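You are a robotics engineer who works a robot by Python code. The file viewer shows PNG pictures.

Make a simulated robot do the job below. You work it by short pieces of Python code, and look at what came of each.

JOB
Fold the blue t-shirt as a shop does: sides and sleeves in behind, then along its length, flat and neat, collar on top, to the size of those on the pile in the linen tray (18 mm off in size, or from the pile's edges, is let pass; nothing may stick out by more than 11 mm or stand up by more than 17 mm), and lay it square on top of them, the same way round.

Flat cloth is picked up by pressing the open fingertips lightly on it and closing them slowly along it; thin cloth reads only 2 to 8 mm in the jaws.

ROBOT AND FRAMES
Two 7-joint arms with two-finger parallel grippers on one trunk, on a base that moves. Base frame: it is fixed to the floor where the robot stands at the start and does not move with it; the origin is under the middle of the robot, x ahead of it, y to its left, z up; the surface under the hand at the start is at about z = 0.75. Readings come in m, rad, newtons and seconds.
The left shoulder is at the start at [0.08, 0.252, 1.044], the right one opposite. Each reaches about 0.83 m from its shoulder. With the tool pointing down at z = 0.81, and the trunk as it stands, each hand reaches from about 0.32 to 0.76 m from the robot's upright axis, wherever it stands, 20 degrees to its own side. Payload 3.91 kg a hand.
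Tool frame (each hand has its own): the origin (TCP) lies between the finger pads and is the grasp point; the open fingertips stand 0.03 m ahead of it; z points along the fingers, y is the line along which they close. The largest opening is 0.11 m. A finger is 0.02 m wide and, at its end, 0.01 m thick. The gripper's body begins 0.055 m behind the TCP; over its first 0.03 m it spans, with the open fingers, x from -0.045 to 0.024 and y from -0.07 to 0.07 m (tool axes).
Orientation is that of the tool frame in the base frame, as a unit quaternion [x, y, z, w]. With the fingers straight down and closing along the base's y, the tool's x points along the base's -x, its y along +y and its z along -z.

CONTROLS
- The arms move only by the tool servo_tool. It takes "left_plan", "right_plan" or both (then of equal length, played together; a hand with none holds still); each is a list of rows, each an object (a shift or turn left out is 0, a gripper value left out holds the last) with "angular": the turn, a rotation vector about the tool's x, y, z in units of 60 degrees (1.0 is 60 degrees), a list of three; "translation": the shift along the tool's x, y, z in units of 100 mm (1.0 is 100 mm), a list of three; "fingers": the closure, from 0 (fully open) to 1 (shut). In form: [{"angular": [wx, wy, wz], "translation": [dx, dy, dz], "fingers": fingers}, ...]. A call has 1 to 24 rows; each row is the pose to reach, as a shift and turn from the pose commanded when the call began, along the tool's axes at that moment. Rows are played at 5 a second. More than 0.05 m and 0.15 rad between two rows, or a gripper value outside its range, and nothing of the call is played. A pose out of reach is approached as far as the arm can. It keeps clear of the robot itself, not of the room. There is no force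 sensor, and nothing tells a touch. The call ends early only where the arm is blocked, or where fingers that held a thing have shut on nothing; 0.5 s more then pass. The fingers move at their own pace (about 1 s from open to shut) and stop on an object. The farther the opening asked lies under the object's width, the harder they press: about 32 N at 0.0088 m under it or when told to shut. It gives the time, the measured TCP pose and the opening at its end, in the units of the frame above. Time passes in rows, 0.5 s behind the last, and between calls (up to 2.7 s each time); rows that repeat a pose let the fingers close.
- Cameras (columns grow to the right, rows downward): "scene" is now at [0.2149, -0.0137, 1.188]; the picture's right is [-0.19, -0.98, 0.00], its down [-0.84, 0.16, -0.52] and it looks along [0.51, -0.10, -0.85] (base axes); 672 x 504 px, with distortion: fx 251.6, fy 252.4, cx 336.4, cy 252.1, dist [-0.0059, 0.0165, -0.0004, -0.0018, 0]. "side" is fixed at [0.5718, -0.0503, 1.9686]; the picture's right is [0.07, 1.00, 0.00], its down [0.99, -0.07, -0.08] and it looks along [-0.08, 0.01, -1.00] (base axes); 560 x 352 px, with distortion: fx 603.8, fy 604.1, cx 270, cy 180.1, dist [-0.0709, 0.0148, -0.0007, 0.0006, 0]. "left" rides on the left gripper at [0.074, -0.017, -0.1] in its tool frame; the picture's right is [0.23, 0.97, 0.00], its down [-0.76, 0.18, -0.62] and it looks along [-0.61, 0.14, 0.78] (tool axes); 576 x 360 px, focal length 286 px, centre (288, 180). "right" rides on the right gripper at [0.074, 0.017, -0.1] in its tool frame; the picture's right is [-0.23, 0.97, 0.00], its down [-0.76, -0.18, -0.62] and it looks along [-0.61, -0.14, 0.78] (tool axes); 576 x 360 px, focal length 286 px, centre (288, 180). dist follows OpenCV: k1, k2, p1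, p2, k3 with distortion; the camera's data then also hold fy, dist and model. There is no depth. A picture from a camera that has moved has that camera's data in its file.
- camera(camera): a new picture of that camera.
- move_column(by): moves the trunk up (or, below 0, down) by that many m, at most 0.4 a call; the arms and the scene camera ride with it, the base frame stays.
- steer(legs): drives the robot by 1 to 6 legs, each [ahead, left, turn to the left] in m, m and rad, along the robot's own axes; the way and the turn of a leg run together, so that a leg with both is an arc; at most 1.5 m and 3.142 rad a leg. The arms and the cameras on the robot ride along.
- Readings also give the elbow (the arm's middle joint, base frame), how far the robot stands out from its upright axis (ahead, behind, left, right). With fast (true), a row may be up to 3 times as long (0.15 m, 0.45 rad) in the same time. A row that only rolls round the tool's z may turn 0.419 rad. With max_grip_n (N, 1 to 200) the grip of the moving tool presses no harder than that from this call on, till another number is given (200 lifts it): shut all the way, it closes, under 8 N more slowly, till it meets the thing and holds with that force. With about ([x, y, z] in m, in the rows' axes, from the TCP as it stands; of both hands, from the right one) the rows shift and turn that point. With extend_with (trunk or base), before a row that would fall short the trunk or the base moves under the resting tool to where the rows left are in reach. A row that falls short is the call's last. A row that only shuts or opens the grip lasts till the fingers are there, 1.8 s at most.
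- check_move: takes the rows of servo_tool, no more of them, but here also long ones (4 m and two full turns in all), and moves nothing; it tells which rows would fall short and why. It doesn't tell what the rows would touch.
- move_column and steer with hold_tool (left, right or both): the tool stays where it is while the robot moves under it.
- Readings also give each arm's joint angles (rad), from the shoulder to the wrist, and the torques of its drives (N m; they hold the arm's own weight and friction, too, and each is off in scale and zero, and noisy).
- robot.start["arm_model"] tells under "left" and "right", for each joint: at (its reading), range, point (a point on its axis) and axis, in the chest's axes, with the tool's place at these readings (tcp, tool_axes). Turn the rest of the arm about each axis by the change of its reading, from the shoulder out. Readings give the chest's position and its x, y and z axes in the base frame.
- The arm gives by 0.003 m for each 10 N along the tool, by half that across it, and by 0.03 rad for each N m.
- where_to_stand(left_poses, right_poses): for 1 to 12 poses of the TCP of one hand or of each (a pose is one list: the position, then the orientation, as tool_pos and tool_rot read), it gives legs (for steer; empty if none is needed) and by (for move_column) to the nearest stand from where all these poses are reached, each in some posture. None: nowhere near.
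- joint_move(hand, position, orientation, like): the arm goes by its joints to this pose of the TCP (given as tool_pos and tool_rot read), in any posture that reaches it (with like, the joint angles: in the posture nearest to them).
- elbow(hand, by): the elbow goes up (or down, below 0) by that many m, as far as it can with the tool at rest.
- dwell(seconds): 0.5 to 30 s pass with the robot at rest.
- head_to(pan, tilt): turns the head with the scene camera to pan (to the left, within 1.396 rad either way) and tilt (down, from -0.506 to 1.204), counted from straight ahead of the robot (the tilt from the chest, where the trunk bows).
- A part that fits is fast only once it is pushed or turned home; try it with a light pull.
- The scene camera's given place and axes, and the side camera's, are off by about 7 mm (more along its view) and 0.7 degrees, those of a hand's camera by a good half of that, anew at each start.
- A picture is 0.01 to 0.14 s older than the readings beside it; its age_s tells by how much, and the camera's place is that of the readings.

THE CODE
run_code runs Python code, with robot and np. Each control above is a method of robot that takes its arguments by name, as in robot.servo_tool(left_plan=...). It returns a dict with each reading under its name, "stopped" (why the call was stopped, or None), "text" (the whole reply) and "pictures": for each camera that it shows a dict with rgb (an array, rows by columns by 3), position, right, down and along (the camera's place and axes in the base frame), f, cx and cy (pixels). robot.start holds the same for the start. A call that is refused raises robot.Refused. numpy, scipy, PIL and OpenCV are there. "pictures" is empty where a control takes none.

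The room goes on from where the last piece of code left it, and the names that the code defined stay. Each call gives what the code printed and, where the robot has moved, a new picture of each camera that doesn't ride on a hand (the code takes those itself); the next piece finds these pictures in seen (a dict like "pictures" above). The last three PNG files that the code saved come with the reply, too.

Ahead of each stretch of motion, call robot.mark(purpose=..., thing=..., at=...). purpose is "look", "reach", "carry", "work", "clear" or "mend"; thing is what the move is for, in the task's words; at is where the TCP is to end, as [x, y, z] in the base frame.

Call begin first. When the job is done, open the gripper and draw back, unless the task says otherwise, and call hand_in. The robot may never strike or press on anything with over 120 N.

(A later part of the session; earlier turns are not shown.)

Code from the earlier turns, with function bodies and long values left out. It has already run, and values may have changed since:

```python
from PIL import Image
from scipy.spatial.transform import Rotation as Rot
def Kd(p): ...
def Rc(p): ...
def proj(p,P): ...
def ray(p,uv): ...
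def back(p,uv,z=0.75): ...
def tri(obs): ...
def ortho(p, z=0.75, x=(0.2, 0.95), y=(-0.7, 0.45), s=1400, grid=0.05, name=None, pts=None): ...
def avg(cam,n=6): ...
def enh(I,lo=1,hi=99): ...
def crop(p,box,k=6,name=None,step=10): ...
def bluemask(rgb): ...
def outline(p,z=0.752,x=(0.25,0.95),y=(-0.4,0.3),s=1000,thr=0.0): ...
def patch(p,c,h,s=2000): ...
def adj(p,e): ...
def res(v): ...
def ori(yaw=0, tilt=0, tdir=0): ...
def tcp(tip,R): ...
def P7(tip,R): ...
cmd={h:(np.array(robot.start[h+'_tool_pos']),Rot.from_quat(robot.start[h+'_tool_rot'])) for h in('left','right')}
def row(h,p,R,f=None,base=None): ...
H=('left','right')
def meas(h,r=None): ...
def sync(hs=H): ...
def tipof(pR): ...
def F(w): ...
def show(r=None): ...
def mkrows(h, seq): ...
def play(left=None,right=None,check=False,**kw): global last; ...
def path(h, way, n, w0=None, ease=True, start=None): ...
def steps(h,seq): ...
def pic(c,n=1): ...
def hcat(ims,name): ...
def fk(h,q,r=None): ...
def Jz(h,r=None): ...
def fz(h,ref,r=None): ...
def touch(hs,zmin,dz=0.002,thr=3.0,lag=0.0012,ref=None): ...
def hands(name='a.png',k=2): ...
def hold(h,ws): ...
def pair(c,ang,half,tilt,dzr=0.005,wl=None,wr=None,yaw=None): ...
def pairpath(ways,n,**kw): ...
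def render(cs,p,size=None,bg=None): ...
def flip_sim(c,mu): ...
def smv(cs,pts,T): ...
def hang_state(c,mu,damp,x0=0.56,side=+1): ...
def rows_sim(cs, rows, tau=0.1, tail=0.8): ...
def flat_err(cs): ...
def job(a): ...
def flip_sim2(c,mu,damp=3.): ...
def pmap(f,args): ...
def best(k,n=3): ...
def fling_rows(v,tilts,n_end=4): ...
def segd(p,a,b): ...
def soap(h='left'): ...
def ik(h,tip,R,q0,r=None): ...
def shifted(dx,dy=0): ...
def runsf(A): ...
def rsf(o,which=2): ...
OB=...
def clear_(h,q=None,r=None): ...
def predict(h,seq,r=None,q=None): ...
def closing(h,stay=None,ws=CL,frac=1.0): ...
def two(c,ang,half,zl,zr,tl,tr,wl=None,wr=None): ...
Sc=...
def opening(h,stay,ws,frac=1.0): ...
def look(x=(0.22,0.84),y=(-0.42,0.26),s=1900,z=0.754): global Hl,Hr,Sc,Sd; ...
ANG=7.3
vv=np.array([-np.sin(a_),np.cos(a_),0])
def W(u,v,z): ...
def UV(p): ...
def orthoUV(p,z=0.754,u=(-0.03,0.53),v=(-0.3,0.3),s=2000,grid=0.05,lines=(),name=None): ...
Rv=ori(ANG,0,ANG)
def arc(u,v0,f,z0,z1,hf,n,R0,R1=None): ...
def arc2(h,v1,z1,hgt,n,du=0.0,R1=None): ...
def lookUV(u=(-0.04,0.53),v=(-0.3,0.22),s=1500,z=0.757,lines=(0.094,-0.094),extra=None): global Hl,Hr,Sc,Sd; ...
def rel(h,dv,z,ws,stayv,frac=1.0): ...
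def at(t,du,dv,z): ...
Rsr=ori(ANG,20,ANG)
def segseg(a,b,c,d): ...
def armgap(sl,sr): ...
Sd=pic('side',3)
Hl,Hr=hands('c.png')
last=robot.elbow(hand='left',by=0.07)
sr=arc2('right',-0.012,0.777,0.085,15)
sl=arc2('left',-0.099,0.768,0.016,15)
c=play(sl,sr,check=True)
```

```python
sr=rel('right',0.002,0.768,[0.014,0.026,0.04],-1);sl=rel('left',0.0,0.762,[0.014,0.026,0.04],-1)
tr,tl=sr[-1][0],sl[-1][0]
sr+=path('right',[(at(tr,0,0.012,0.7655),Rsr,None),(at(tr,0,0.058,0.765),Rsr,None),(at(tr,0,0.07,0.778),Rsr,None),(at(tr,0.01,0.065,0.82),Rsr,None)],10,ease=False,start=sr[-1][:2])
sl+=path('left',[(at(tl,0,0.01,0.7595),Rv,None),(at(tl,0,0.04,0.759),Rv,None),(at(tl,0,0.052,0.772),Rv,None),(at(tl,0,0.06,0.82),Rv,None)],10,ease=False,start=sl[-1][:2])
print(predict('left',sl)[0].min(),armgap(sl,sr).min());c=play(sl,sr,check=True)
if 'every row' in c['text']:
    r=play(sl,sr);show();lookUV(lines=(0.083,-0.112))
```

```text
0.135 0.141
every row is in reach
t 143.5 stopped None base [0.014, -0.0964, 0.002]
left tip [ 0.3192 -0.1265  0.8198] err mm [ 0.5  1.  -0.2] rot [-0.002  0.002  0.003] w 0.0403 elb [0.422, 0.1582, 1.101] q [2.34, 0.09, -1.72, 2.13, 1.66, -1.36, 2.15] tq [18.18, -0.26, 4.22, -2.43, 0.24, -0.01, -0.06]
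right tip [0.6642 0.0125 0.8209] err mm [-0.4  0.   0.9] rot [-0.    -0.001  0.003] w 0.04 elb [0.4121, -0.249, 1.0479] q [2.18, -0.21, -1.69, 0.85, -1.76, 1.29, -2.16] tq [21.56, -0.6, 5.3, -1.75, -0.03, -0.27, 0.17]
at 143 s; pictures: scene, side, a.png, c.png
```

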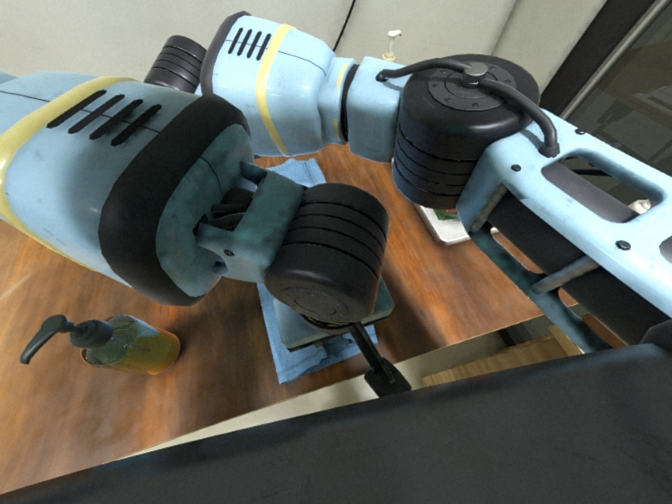

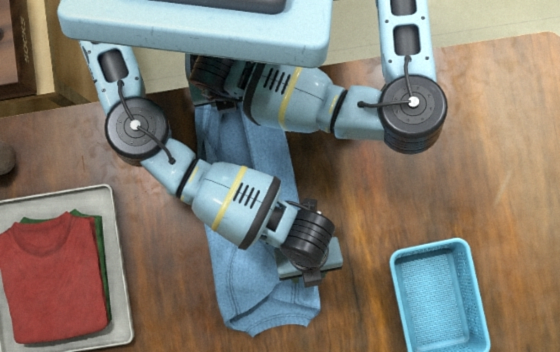

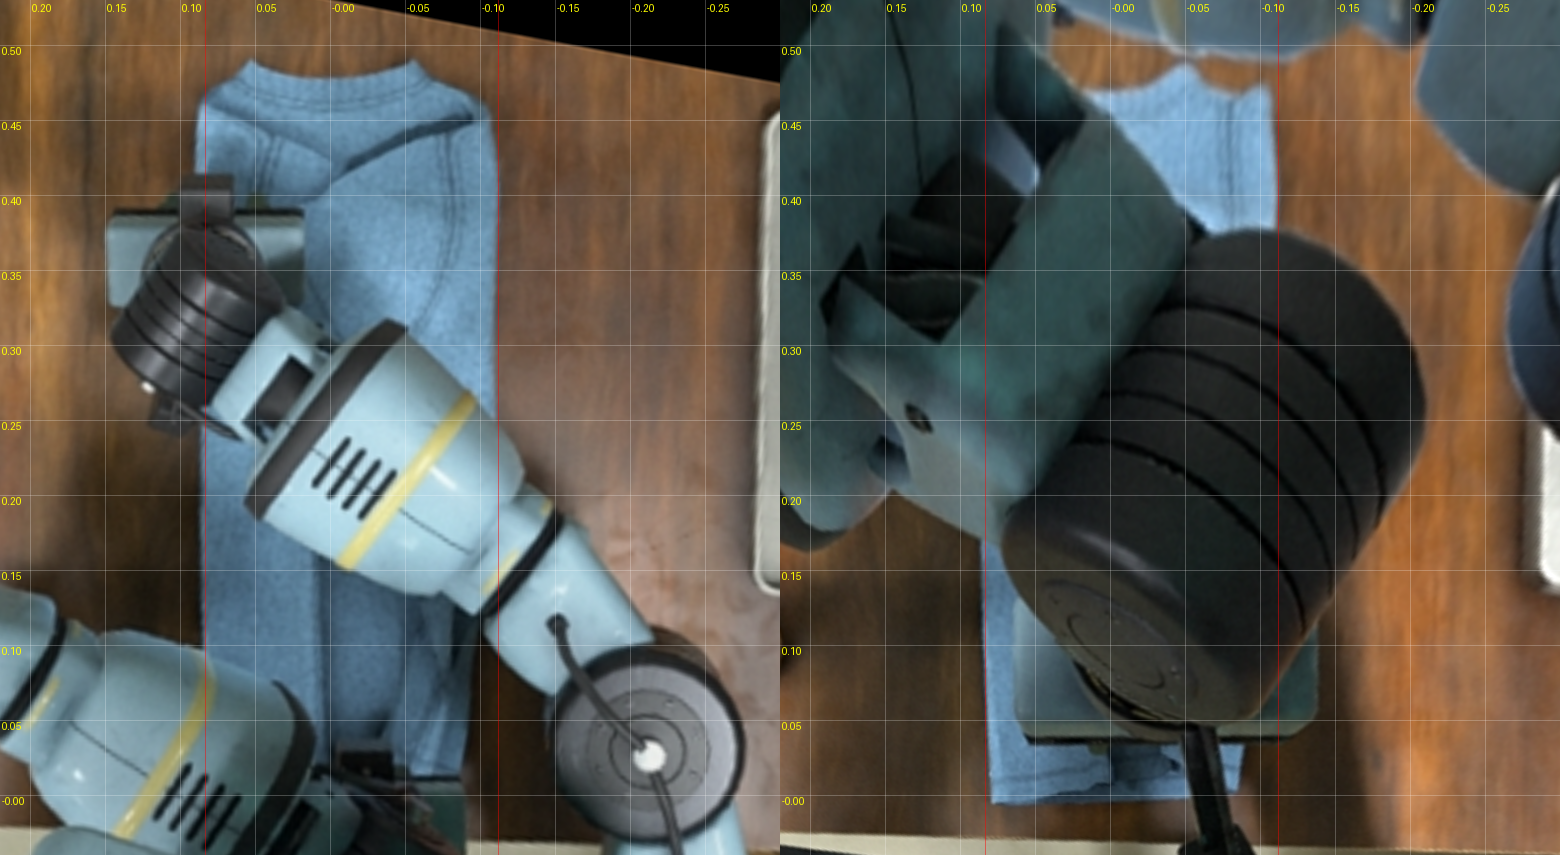

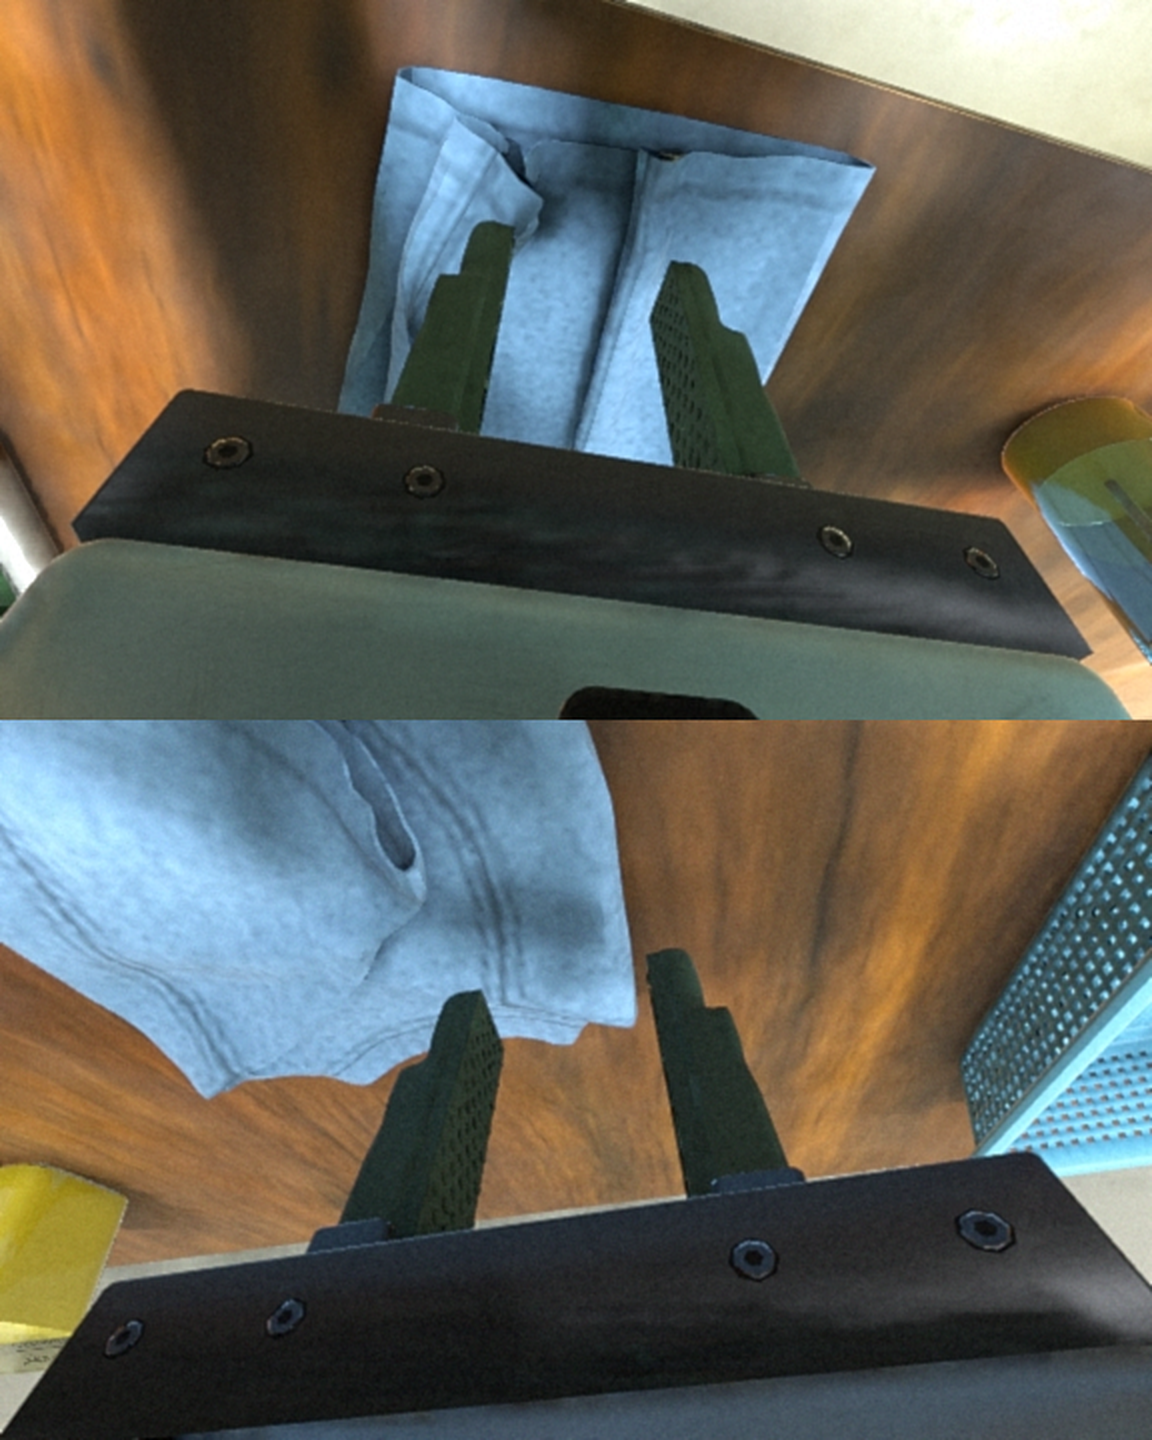

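```python
Hl=pic('left',3)
hcat([orthoUV(Hl,0.758,u=(-0.02,0.2),v=(-0.12,0.1),s=3600,grid=0.02),orthoUV(Sd,0.758,u=(-0.02,0.2),v=(-0.12,0.1),s=3600,grid=0.02)],'a.png')
crop(Hl,(150,20,450,240),5,'b.png',20)
```

```text
at 143 s; pictures: a.png, b.png
```

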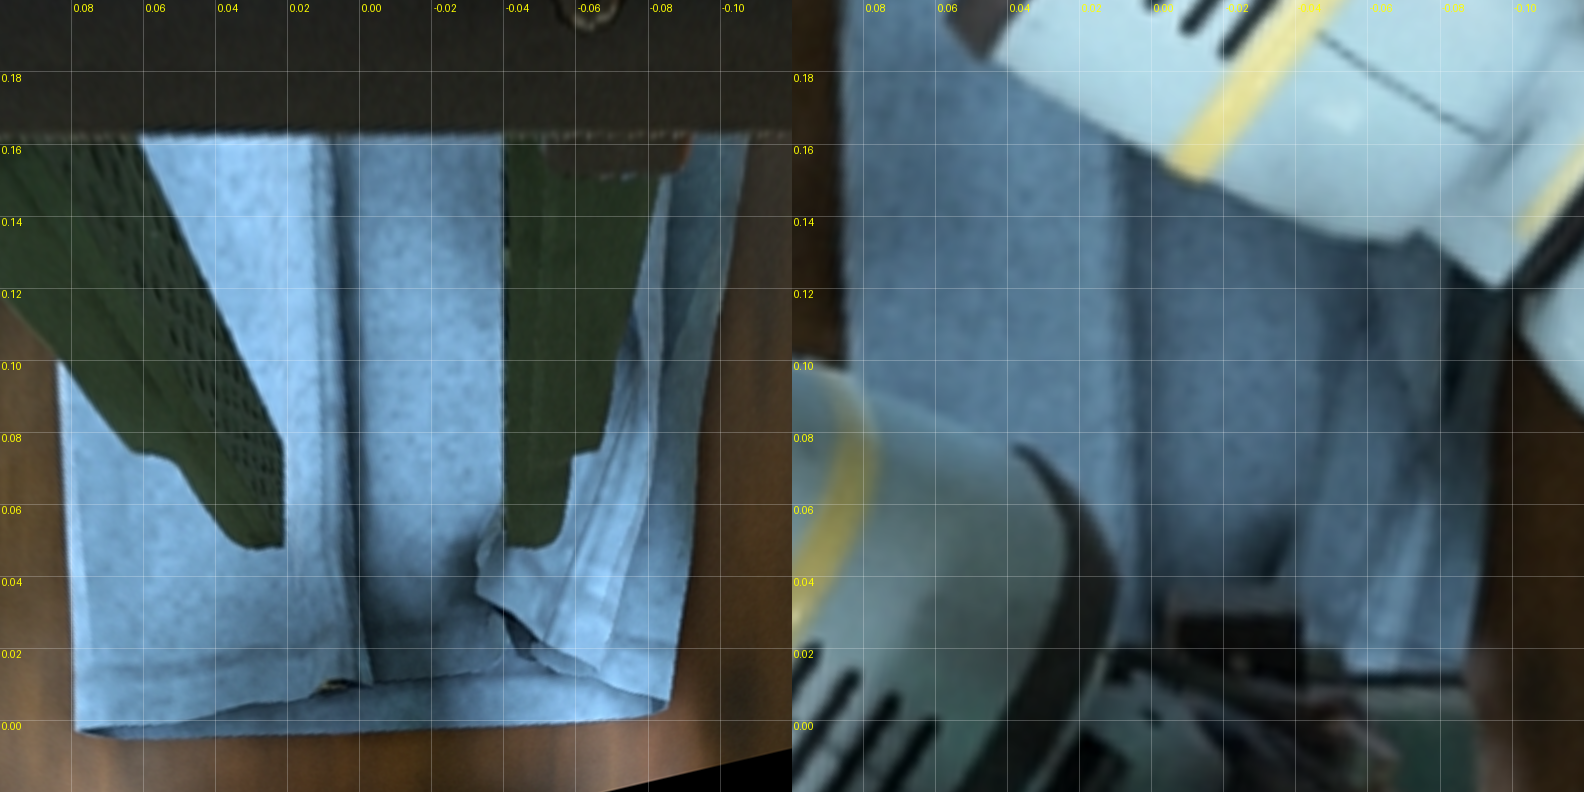

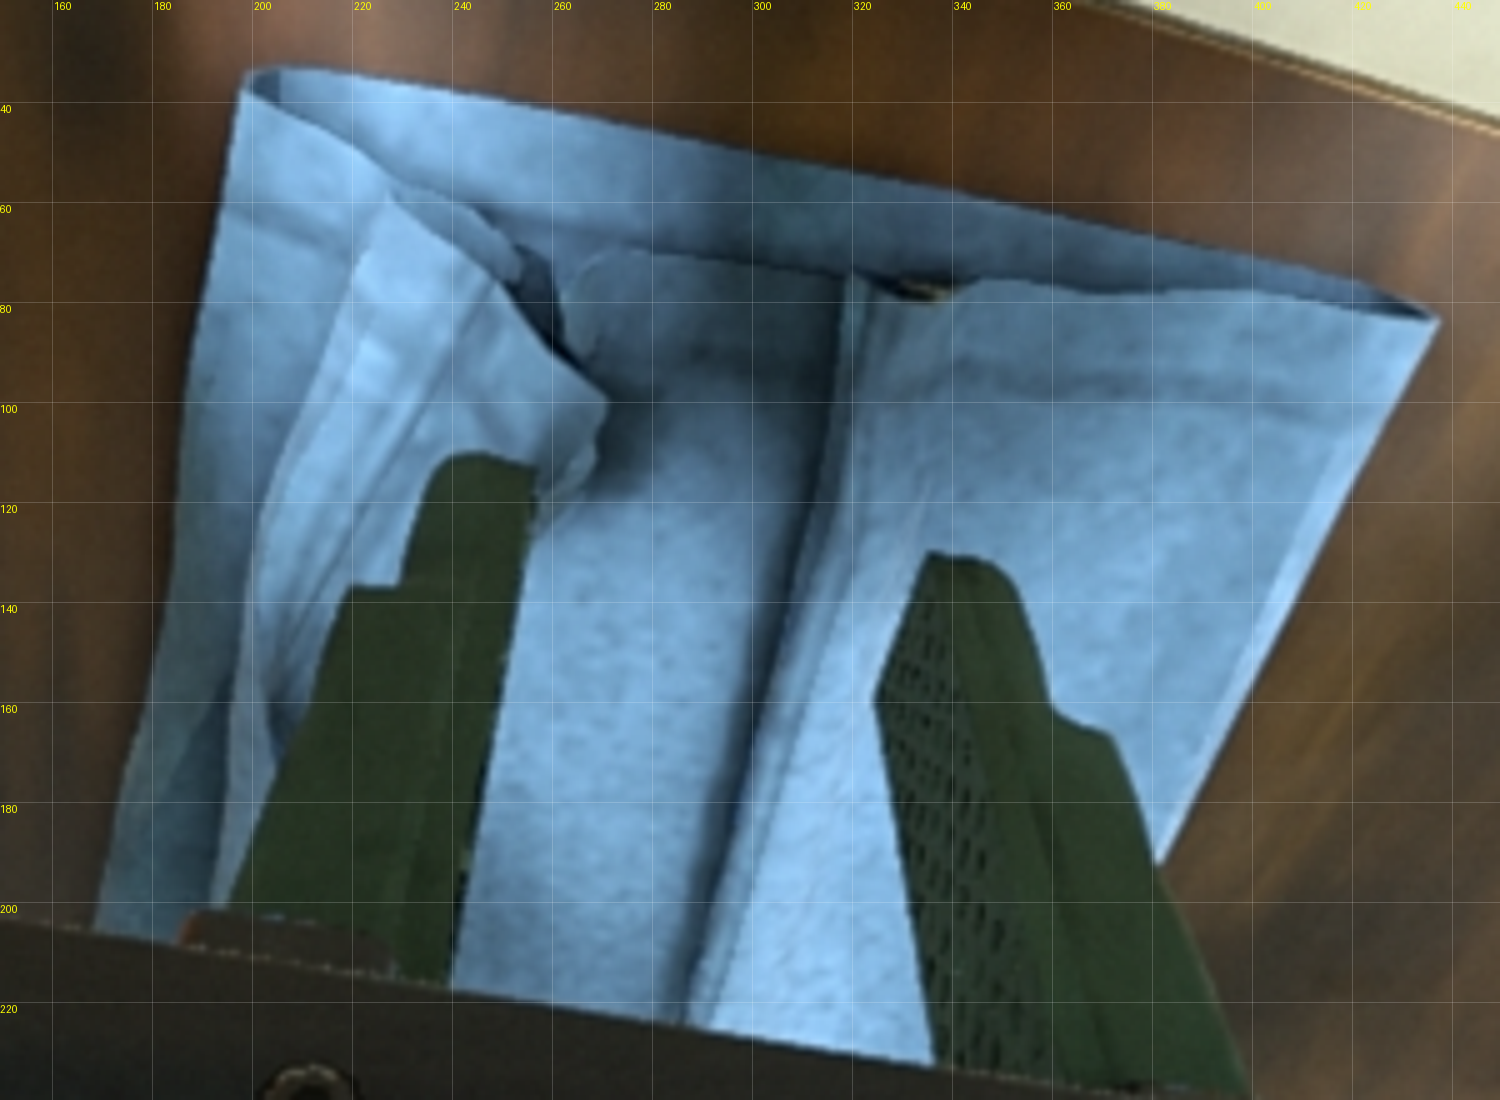

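```python
robot.mark(purpose='work',thing='right side of the blue t-shirt, smoothing its edge flat',at=[0.33,-0.15,0.785])
# the right hand draws aside on the way to the far corner while the left one comes down
sr=path('right',[([0.69,-0.10,0.85],Rsr,0.04),([0.70,-0.17,0.85],Rsr,0.04)],8)
sl=path('left',[(W(0.034,-0.075,0.80),Rv,0.0),(W(0.038,-0.083,0.785),Rv,0.0),(W(0.038,-0.083,0.758),Rv,0.0)],8);sl=[(t,R,0.0) for t,R,w in sl]
print(armgap(sl,sr).min());c=play(sl,sr,check=True)
r=play(sl,sr);ref=last;touch(['left'],0.746,thr=2.0);Hl,Hr=hands('b.png')
Sd=pic('side',3);orthoUV(Sd,0.757,(-0.04,0.53),(-0.2,0.15),2000,0.05,(0.083,-0.11),'a.png')
```

```text
0.145
every row is in reach
left z 0.7560 lag 0.7 mm  F 2.5
at 146 s; pictures: scene, side, b.png, a.png
```

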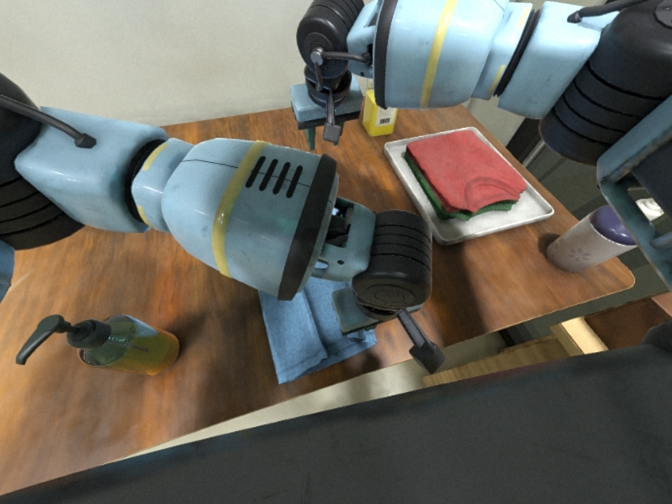

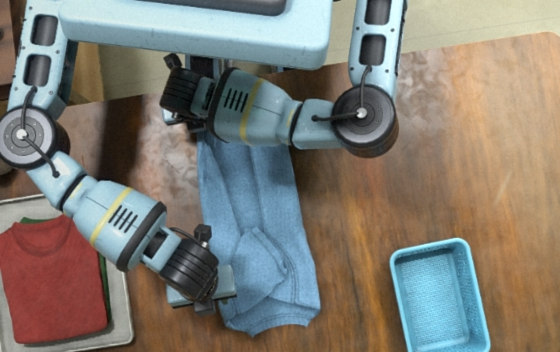

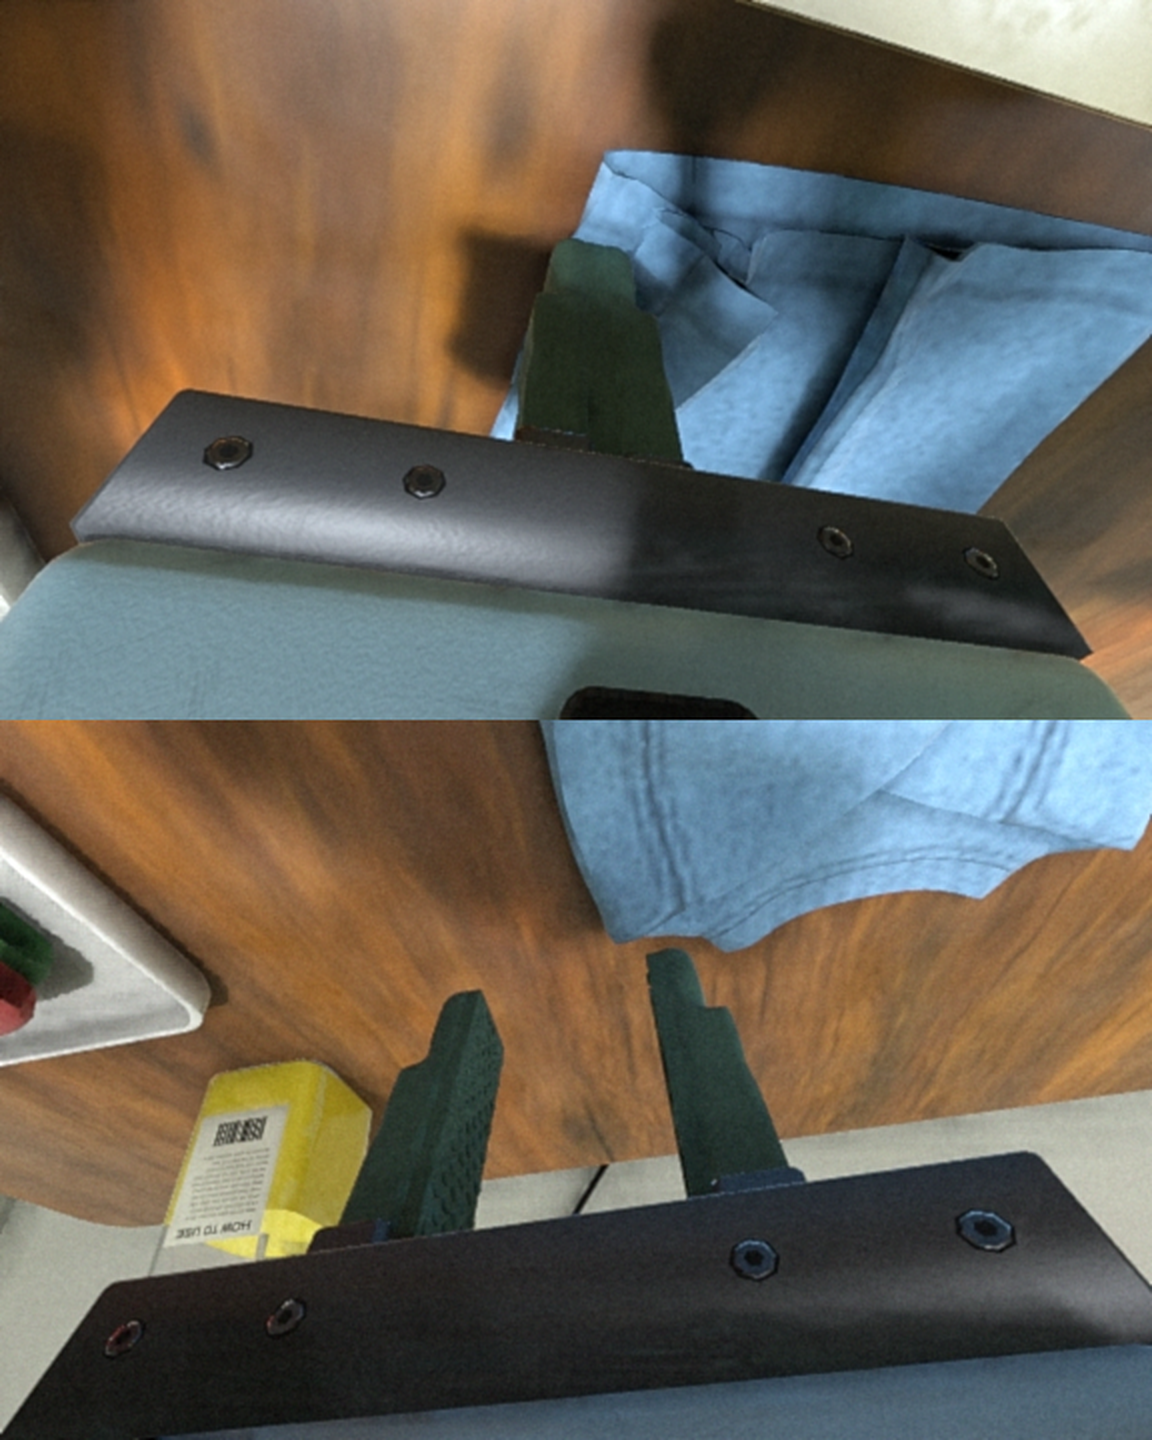

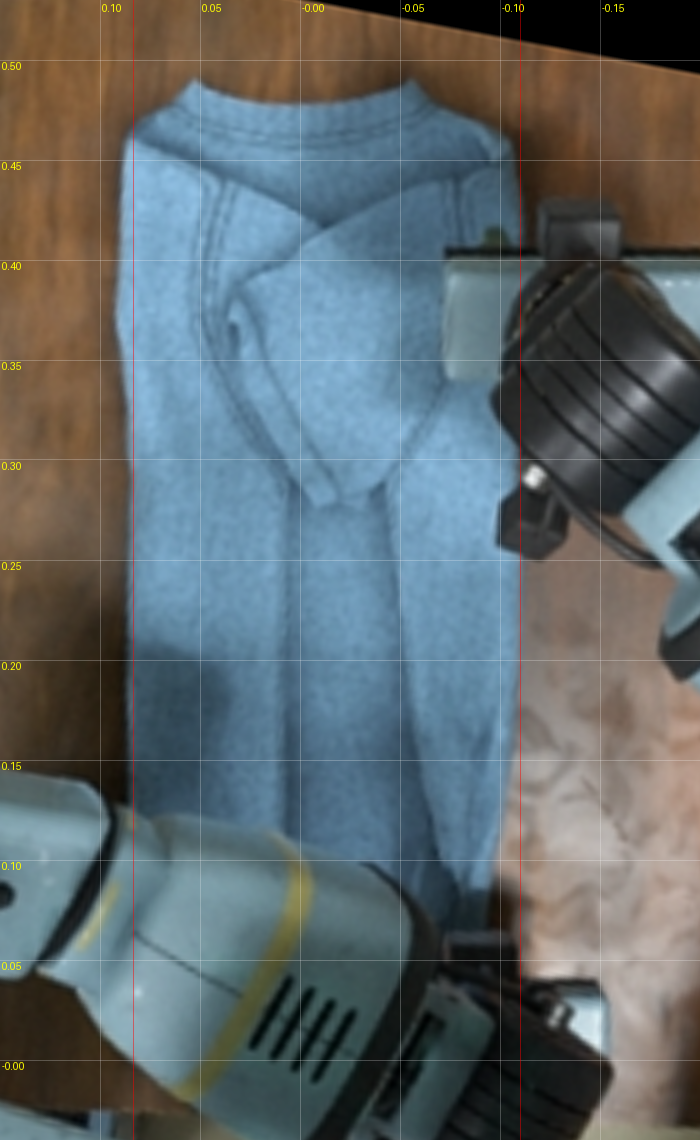

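```python
t=tipof(cmd['left'])-[0,0,0.0015]
sl=[(t,Rv,0.0)]+[(t+vv*w/2,Rv,w) for w in [0.013,0.025,0.037,0.049,0.061,0.073]]
sl=sl+[sl[-1]]+path('left',[(sl[-1][0]+[0.005,0,0.06],Rv,None)],3,start=sl[-1][:2])
r=play(sl);show();Hl,Hr=hands('b.png')
Sd=pic('side',3);hcat([orthoUV(Sd,0.757,(-0.04,0.53),(-0.2,0.15),2000,0.05,(0.083,-0.11)),orthoUV(Hl,0.758,u=(-0.02,0.2),v=(-0.12,0.1),s=3600,grid=0.02)],'a.png')
```

```text
t 148.8 stopped None base [0.014, -0.0964, 0.002]
left tip [ 0.3391 -0.151   0.8145] err mm [0.5 0.5 0. ] rot [-0.006 -0.     0.003] w 0.0736 elb [0.423, 0.1412, 1.0961] q [2.33, 0.04, -1.73, 2.01, 1.66, -1.36, 2.08] tq [18.16, 0.36, 4.84, -2.17, 0.24, -0.06, -0.18]
right tip [ 0.7    -0.1696  0.8498] err mm [-0.1  0.4 -0.2] rot [-0.    -0.004  0.003] w 0.04 elb [0.42, -0.41, 1.066] q [2.23, 0.28, -1.66, 1.23, -1.74, 1.29, -2.29] tq [22.44, -1.09, 6.6, -2.26, -0.04, -0.3, 0.17]
at 149 s; pictures: scene, side, b.png, a.png
```

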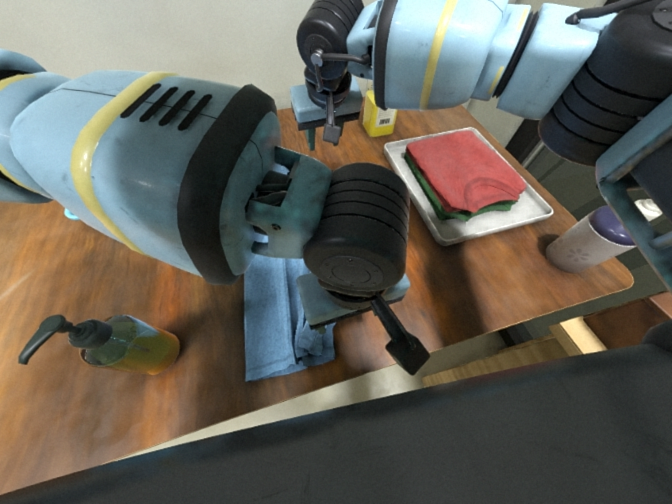

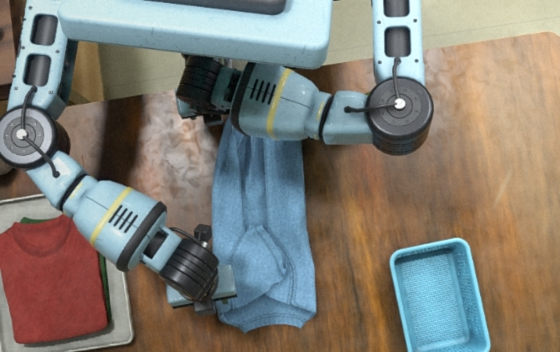

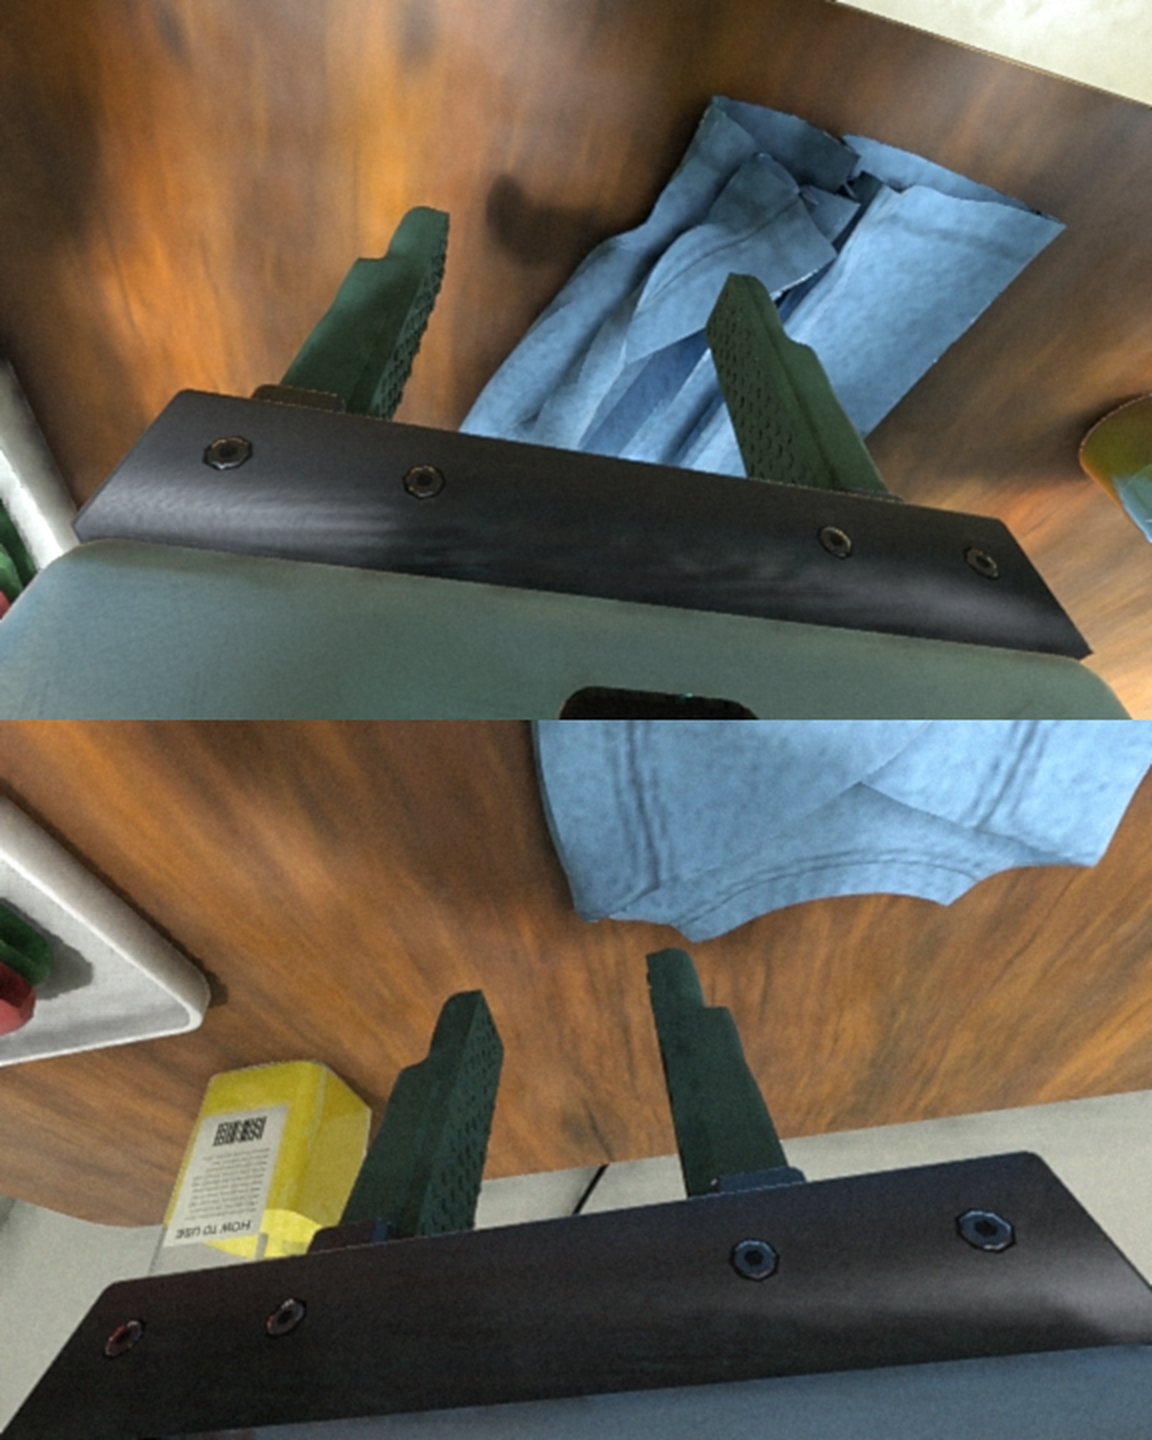

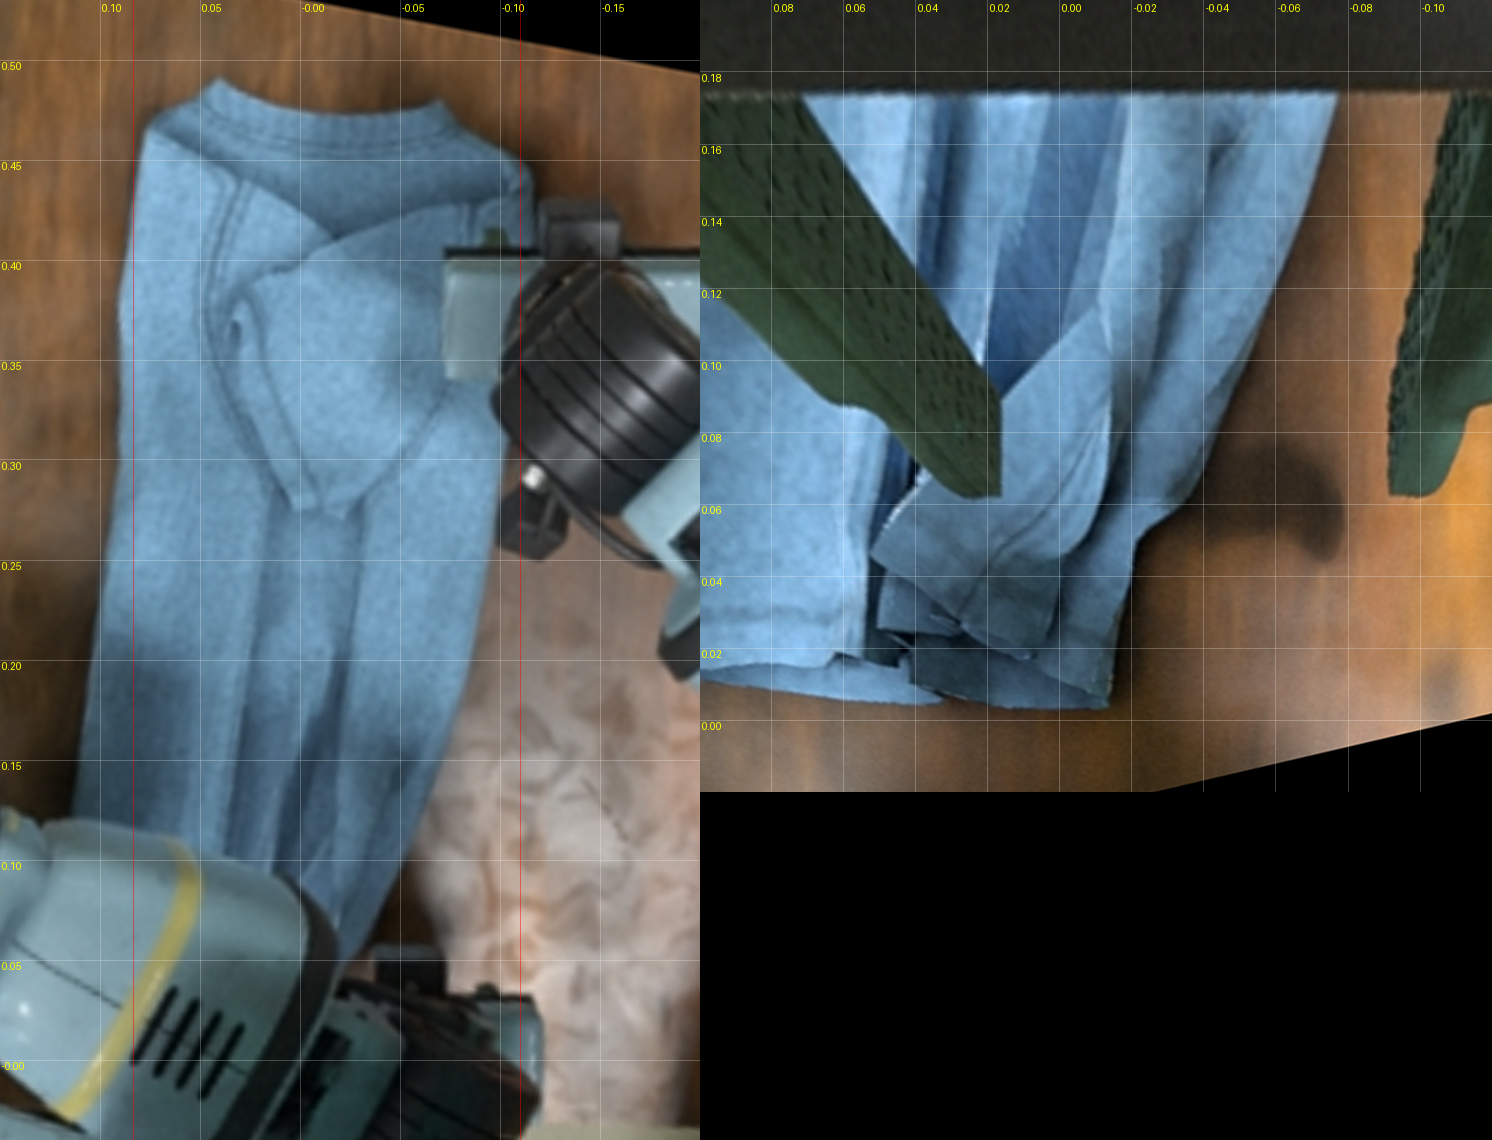

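```python
def Ru(lean=0,fwd=0,ang=None):
    # closing along the strip, camera on its left; lean>0: wrist toward +v; fwd>0: fingers point away from me
    a=ANG if ang is None else ang
    R=ori(a-90,lean,a-90)
    d=np.radians(a);return Rot.from_rotvec(np.array([np.sin(d),-np.cos(d),0])*np.radians(fwd))*R
print(Ru(30).apply([0,0,1])@vv,Ru(0).apply([1,0,0])@vv)
RL,RR=Ru(8),Ru(-40)
sl=path('left',[(W(0.055,0.03,0.825),Ru(4,0,ANG+45),0.03),(W(0.05,0.092,0.79),RL,0.0)],13)
sr=path('right',[([0.55,-0.22,0.84],Ru(-15,8,ANG+45),0.02),(W(0.07,-0.06,0.81),Ru(-36),0.0),(W(0.035,-0.012,0.785),RR,0.0)],20)
print(steps('left',sl),steps('right',sr));print(predict('left',sl));print(predict('right',sr+[(W(0.035,-0.05,0.76),RR,0),(W(0.035,-0.095,0.76),RR,0)]));print(armgap(sl,sr));c=play(sl,sr,check=True)
```

```text
-0.5000000000000001 1.0000000000000002
(np.float64(0.014), 0.156) (np.float64(0.028), 0.128)
(array([0.155, 0.155, 0.156, 0.157, 0.158, 0.16 , 0.158, 0.15 , 0.141,
       0.132, 0.123, 0.116, 0.11 ]), array([0.388, 0.313, 1.072]), array([ 2.28,  0.57, -1.83,  2.46,  1.43, -1.24,  0.46]), np.float64(0.0002))
(array([0.232, 0.226, 0.218, 0.21 , 0.2  , 0.189, 0.177, 0.164, 0.151,
       0.138, 0.126, 0.118, 0.114, 0.111, 0.107, 0.104, 0.1  , 0.094,
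       0.088, 0.082, 0.087, 0.114]), array([ 0.264, -0.629,  0.989]), array([ 1.88,  1.09, -1.72,  2.41, -1.64,  0.76, -0.5 ]), np.float64(0.0001))
[0.244 0.256 0.27  0.286 0.303 0.317 0.311 0.305 0.3   0.293 0.283 0.269
 0.253 0.232 0.212 0.193 0.177 0.161 0.143 0.129]
every row is in reach
at 149 s; pictures: scene, side
```

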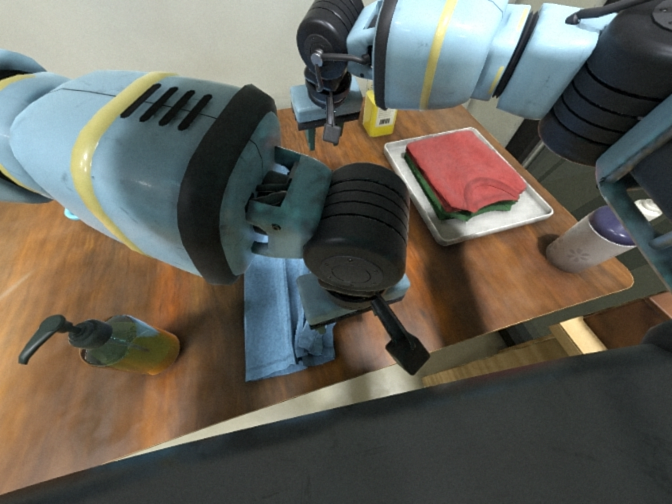

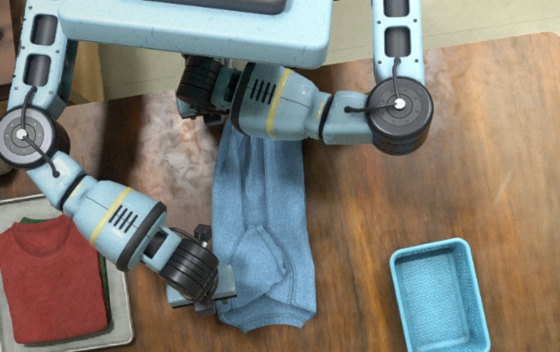

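```python
lookUV()
```

```text
at 149 s; pictures: a.png, c.png
```

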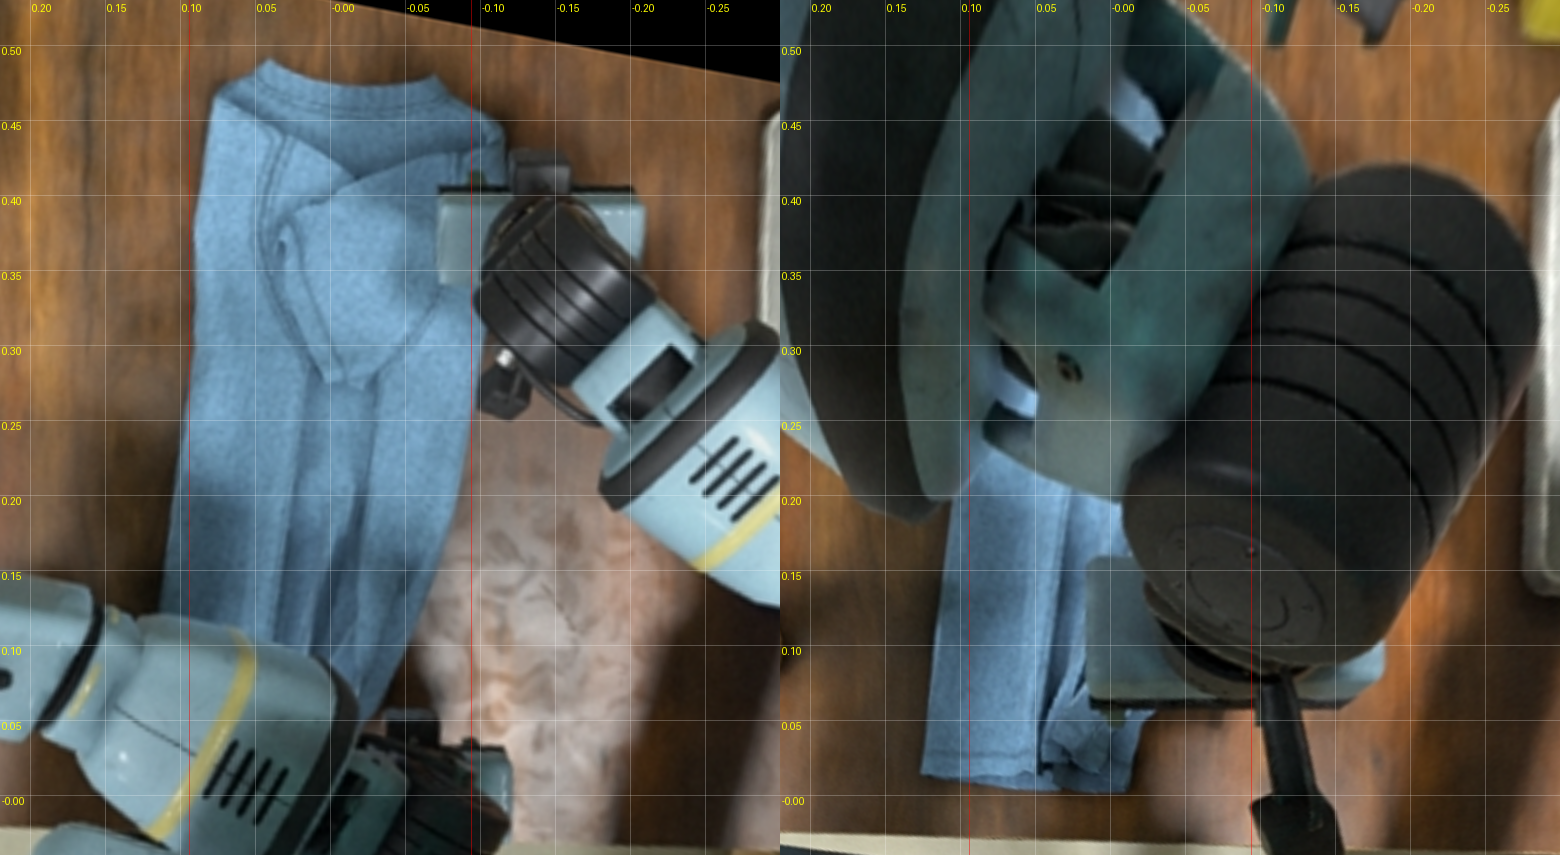

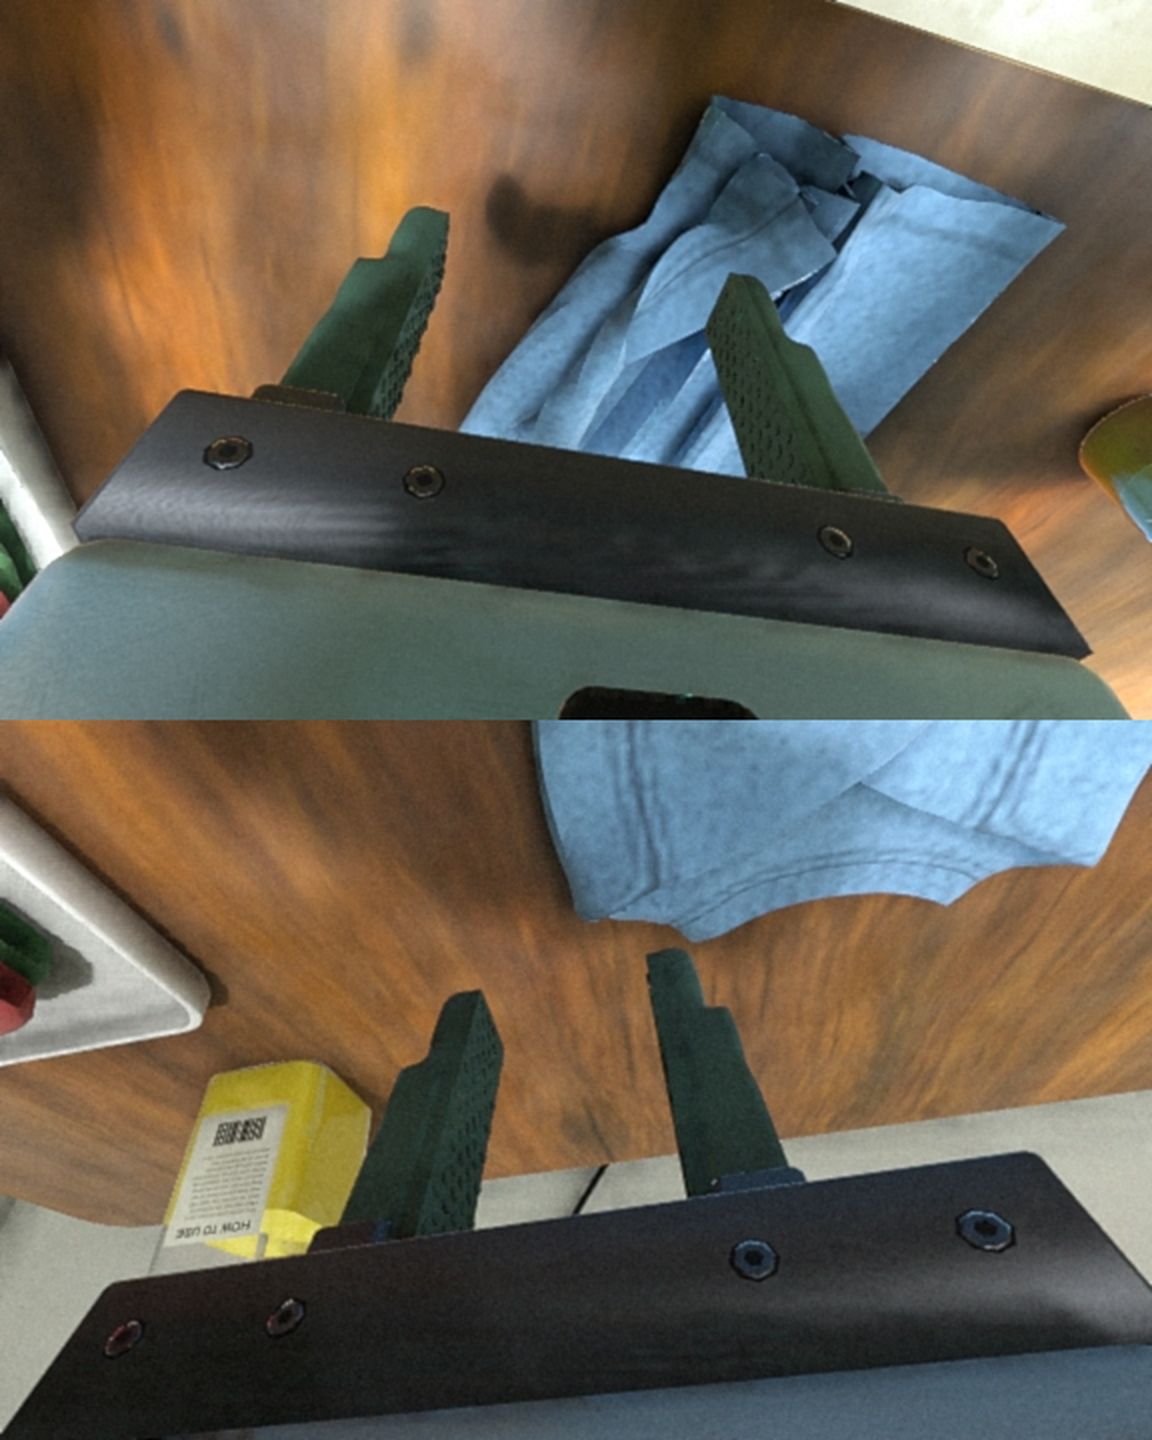

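```python
pl=pic('left',3)
hcat([orthoUV(pl,0.757,(-0.03,0.2),(-0.12,0.16),3000,0.02),orthoUV(Sc,0.757,(-0.03,0.2),(-0.12,0.16),3000,0.02)],'a.png')
Image.fromarray(pl['rgb'][30:260,210:450]).resize((1200,1150),Image.LANCZOS).save('b.png')
show()
print(OB)
for h,s in (('left',sl),('right',sr)):
    print(h,len(s),[np.round(UV(x[0]),3).tolist()+[round(x[0][2],3)] for x in s[::3]],np.round(s[-1][1].as_matrix(),2).tolist())
```

```text
t 148.8 stopped None base [0.014, -0.0964, 0.002]
left tip [ 0.3391 -0.151   0.8145] err mm [0.5 0.5 0. ] rot [-0.006 -0.     0.003] w 0.0736 elb [0.423, 0.1412, 1.0961] q [2.33, 0.04, -1.73, 2.01, 1.66, -1.36, 2.08] tq [18.16, 0.36, 4.84, -2.17, 0.24, -0.06, -0.18]
right tip [ 0.7    -0.1696  0.8498] err mm [-0.1  0.4 -0.2] rot [-0.    -0.004  0.003] w 0.04 elb [0.42, -0.41, 1.066] q [2.23, 0.28, -1.66, 1.23, -1.74, 1.29, -2.29] tq [22.44, -1.09, 6.6, -2.26, -0.04, -0.3, 0.17]
{'left': [(0.357, 0.155, 0.925), (0.325, 0.167, 0.925), (0.357, 0.155, 0.86)], 'right': [(0.393, -0.603, 0.93), (0.37, -0.63, 0.93), (0.393, -0.603, 0.87), (0.868, -0.345, 0.96), (0.868, -0.345, 0.88)]}
left 13 [[0.044, -0.039, np.float64(0.817)], [0.05, -0.005, np.float64(0.824)], [0.056, 0.037, np.float64(0.825)], [0.054, 0.072, np.float64(0.809)], [0.05, 0.092, np.float64(0.79)]] [[-0.13, 0.99, 0.02], [0.98, 0.13, -0.14], [-0.14, 0.0, -0.99]]
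right 20 [[0.391, -0.117, np.float64(0.85)], [0.356, -0.134, np.float64(0.849)], [0.303, -0.144, np.float64(0.845)], [0.236, -0.141, np.float64(0.839)], [0.16, -0.115, np.float64(0.83)], [0.091, -0.075, np.float64(0.816)], [0.045, -0.028, np.float64(0.794)]] [[-0.1, 0.99, -0.08], [0.76, 0.13, 0.64], [0.64, 0.0, -0.77]]
at 149 s; pictures: a.png, b.png
```

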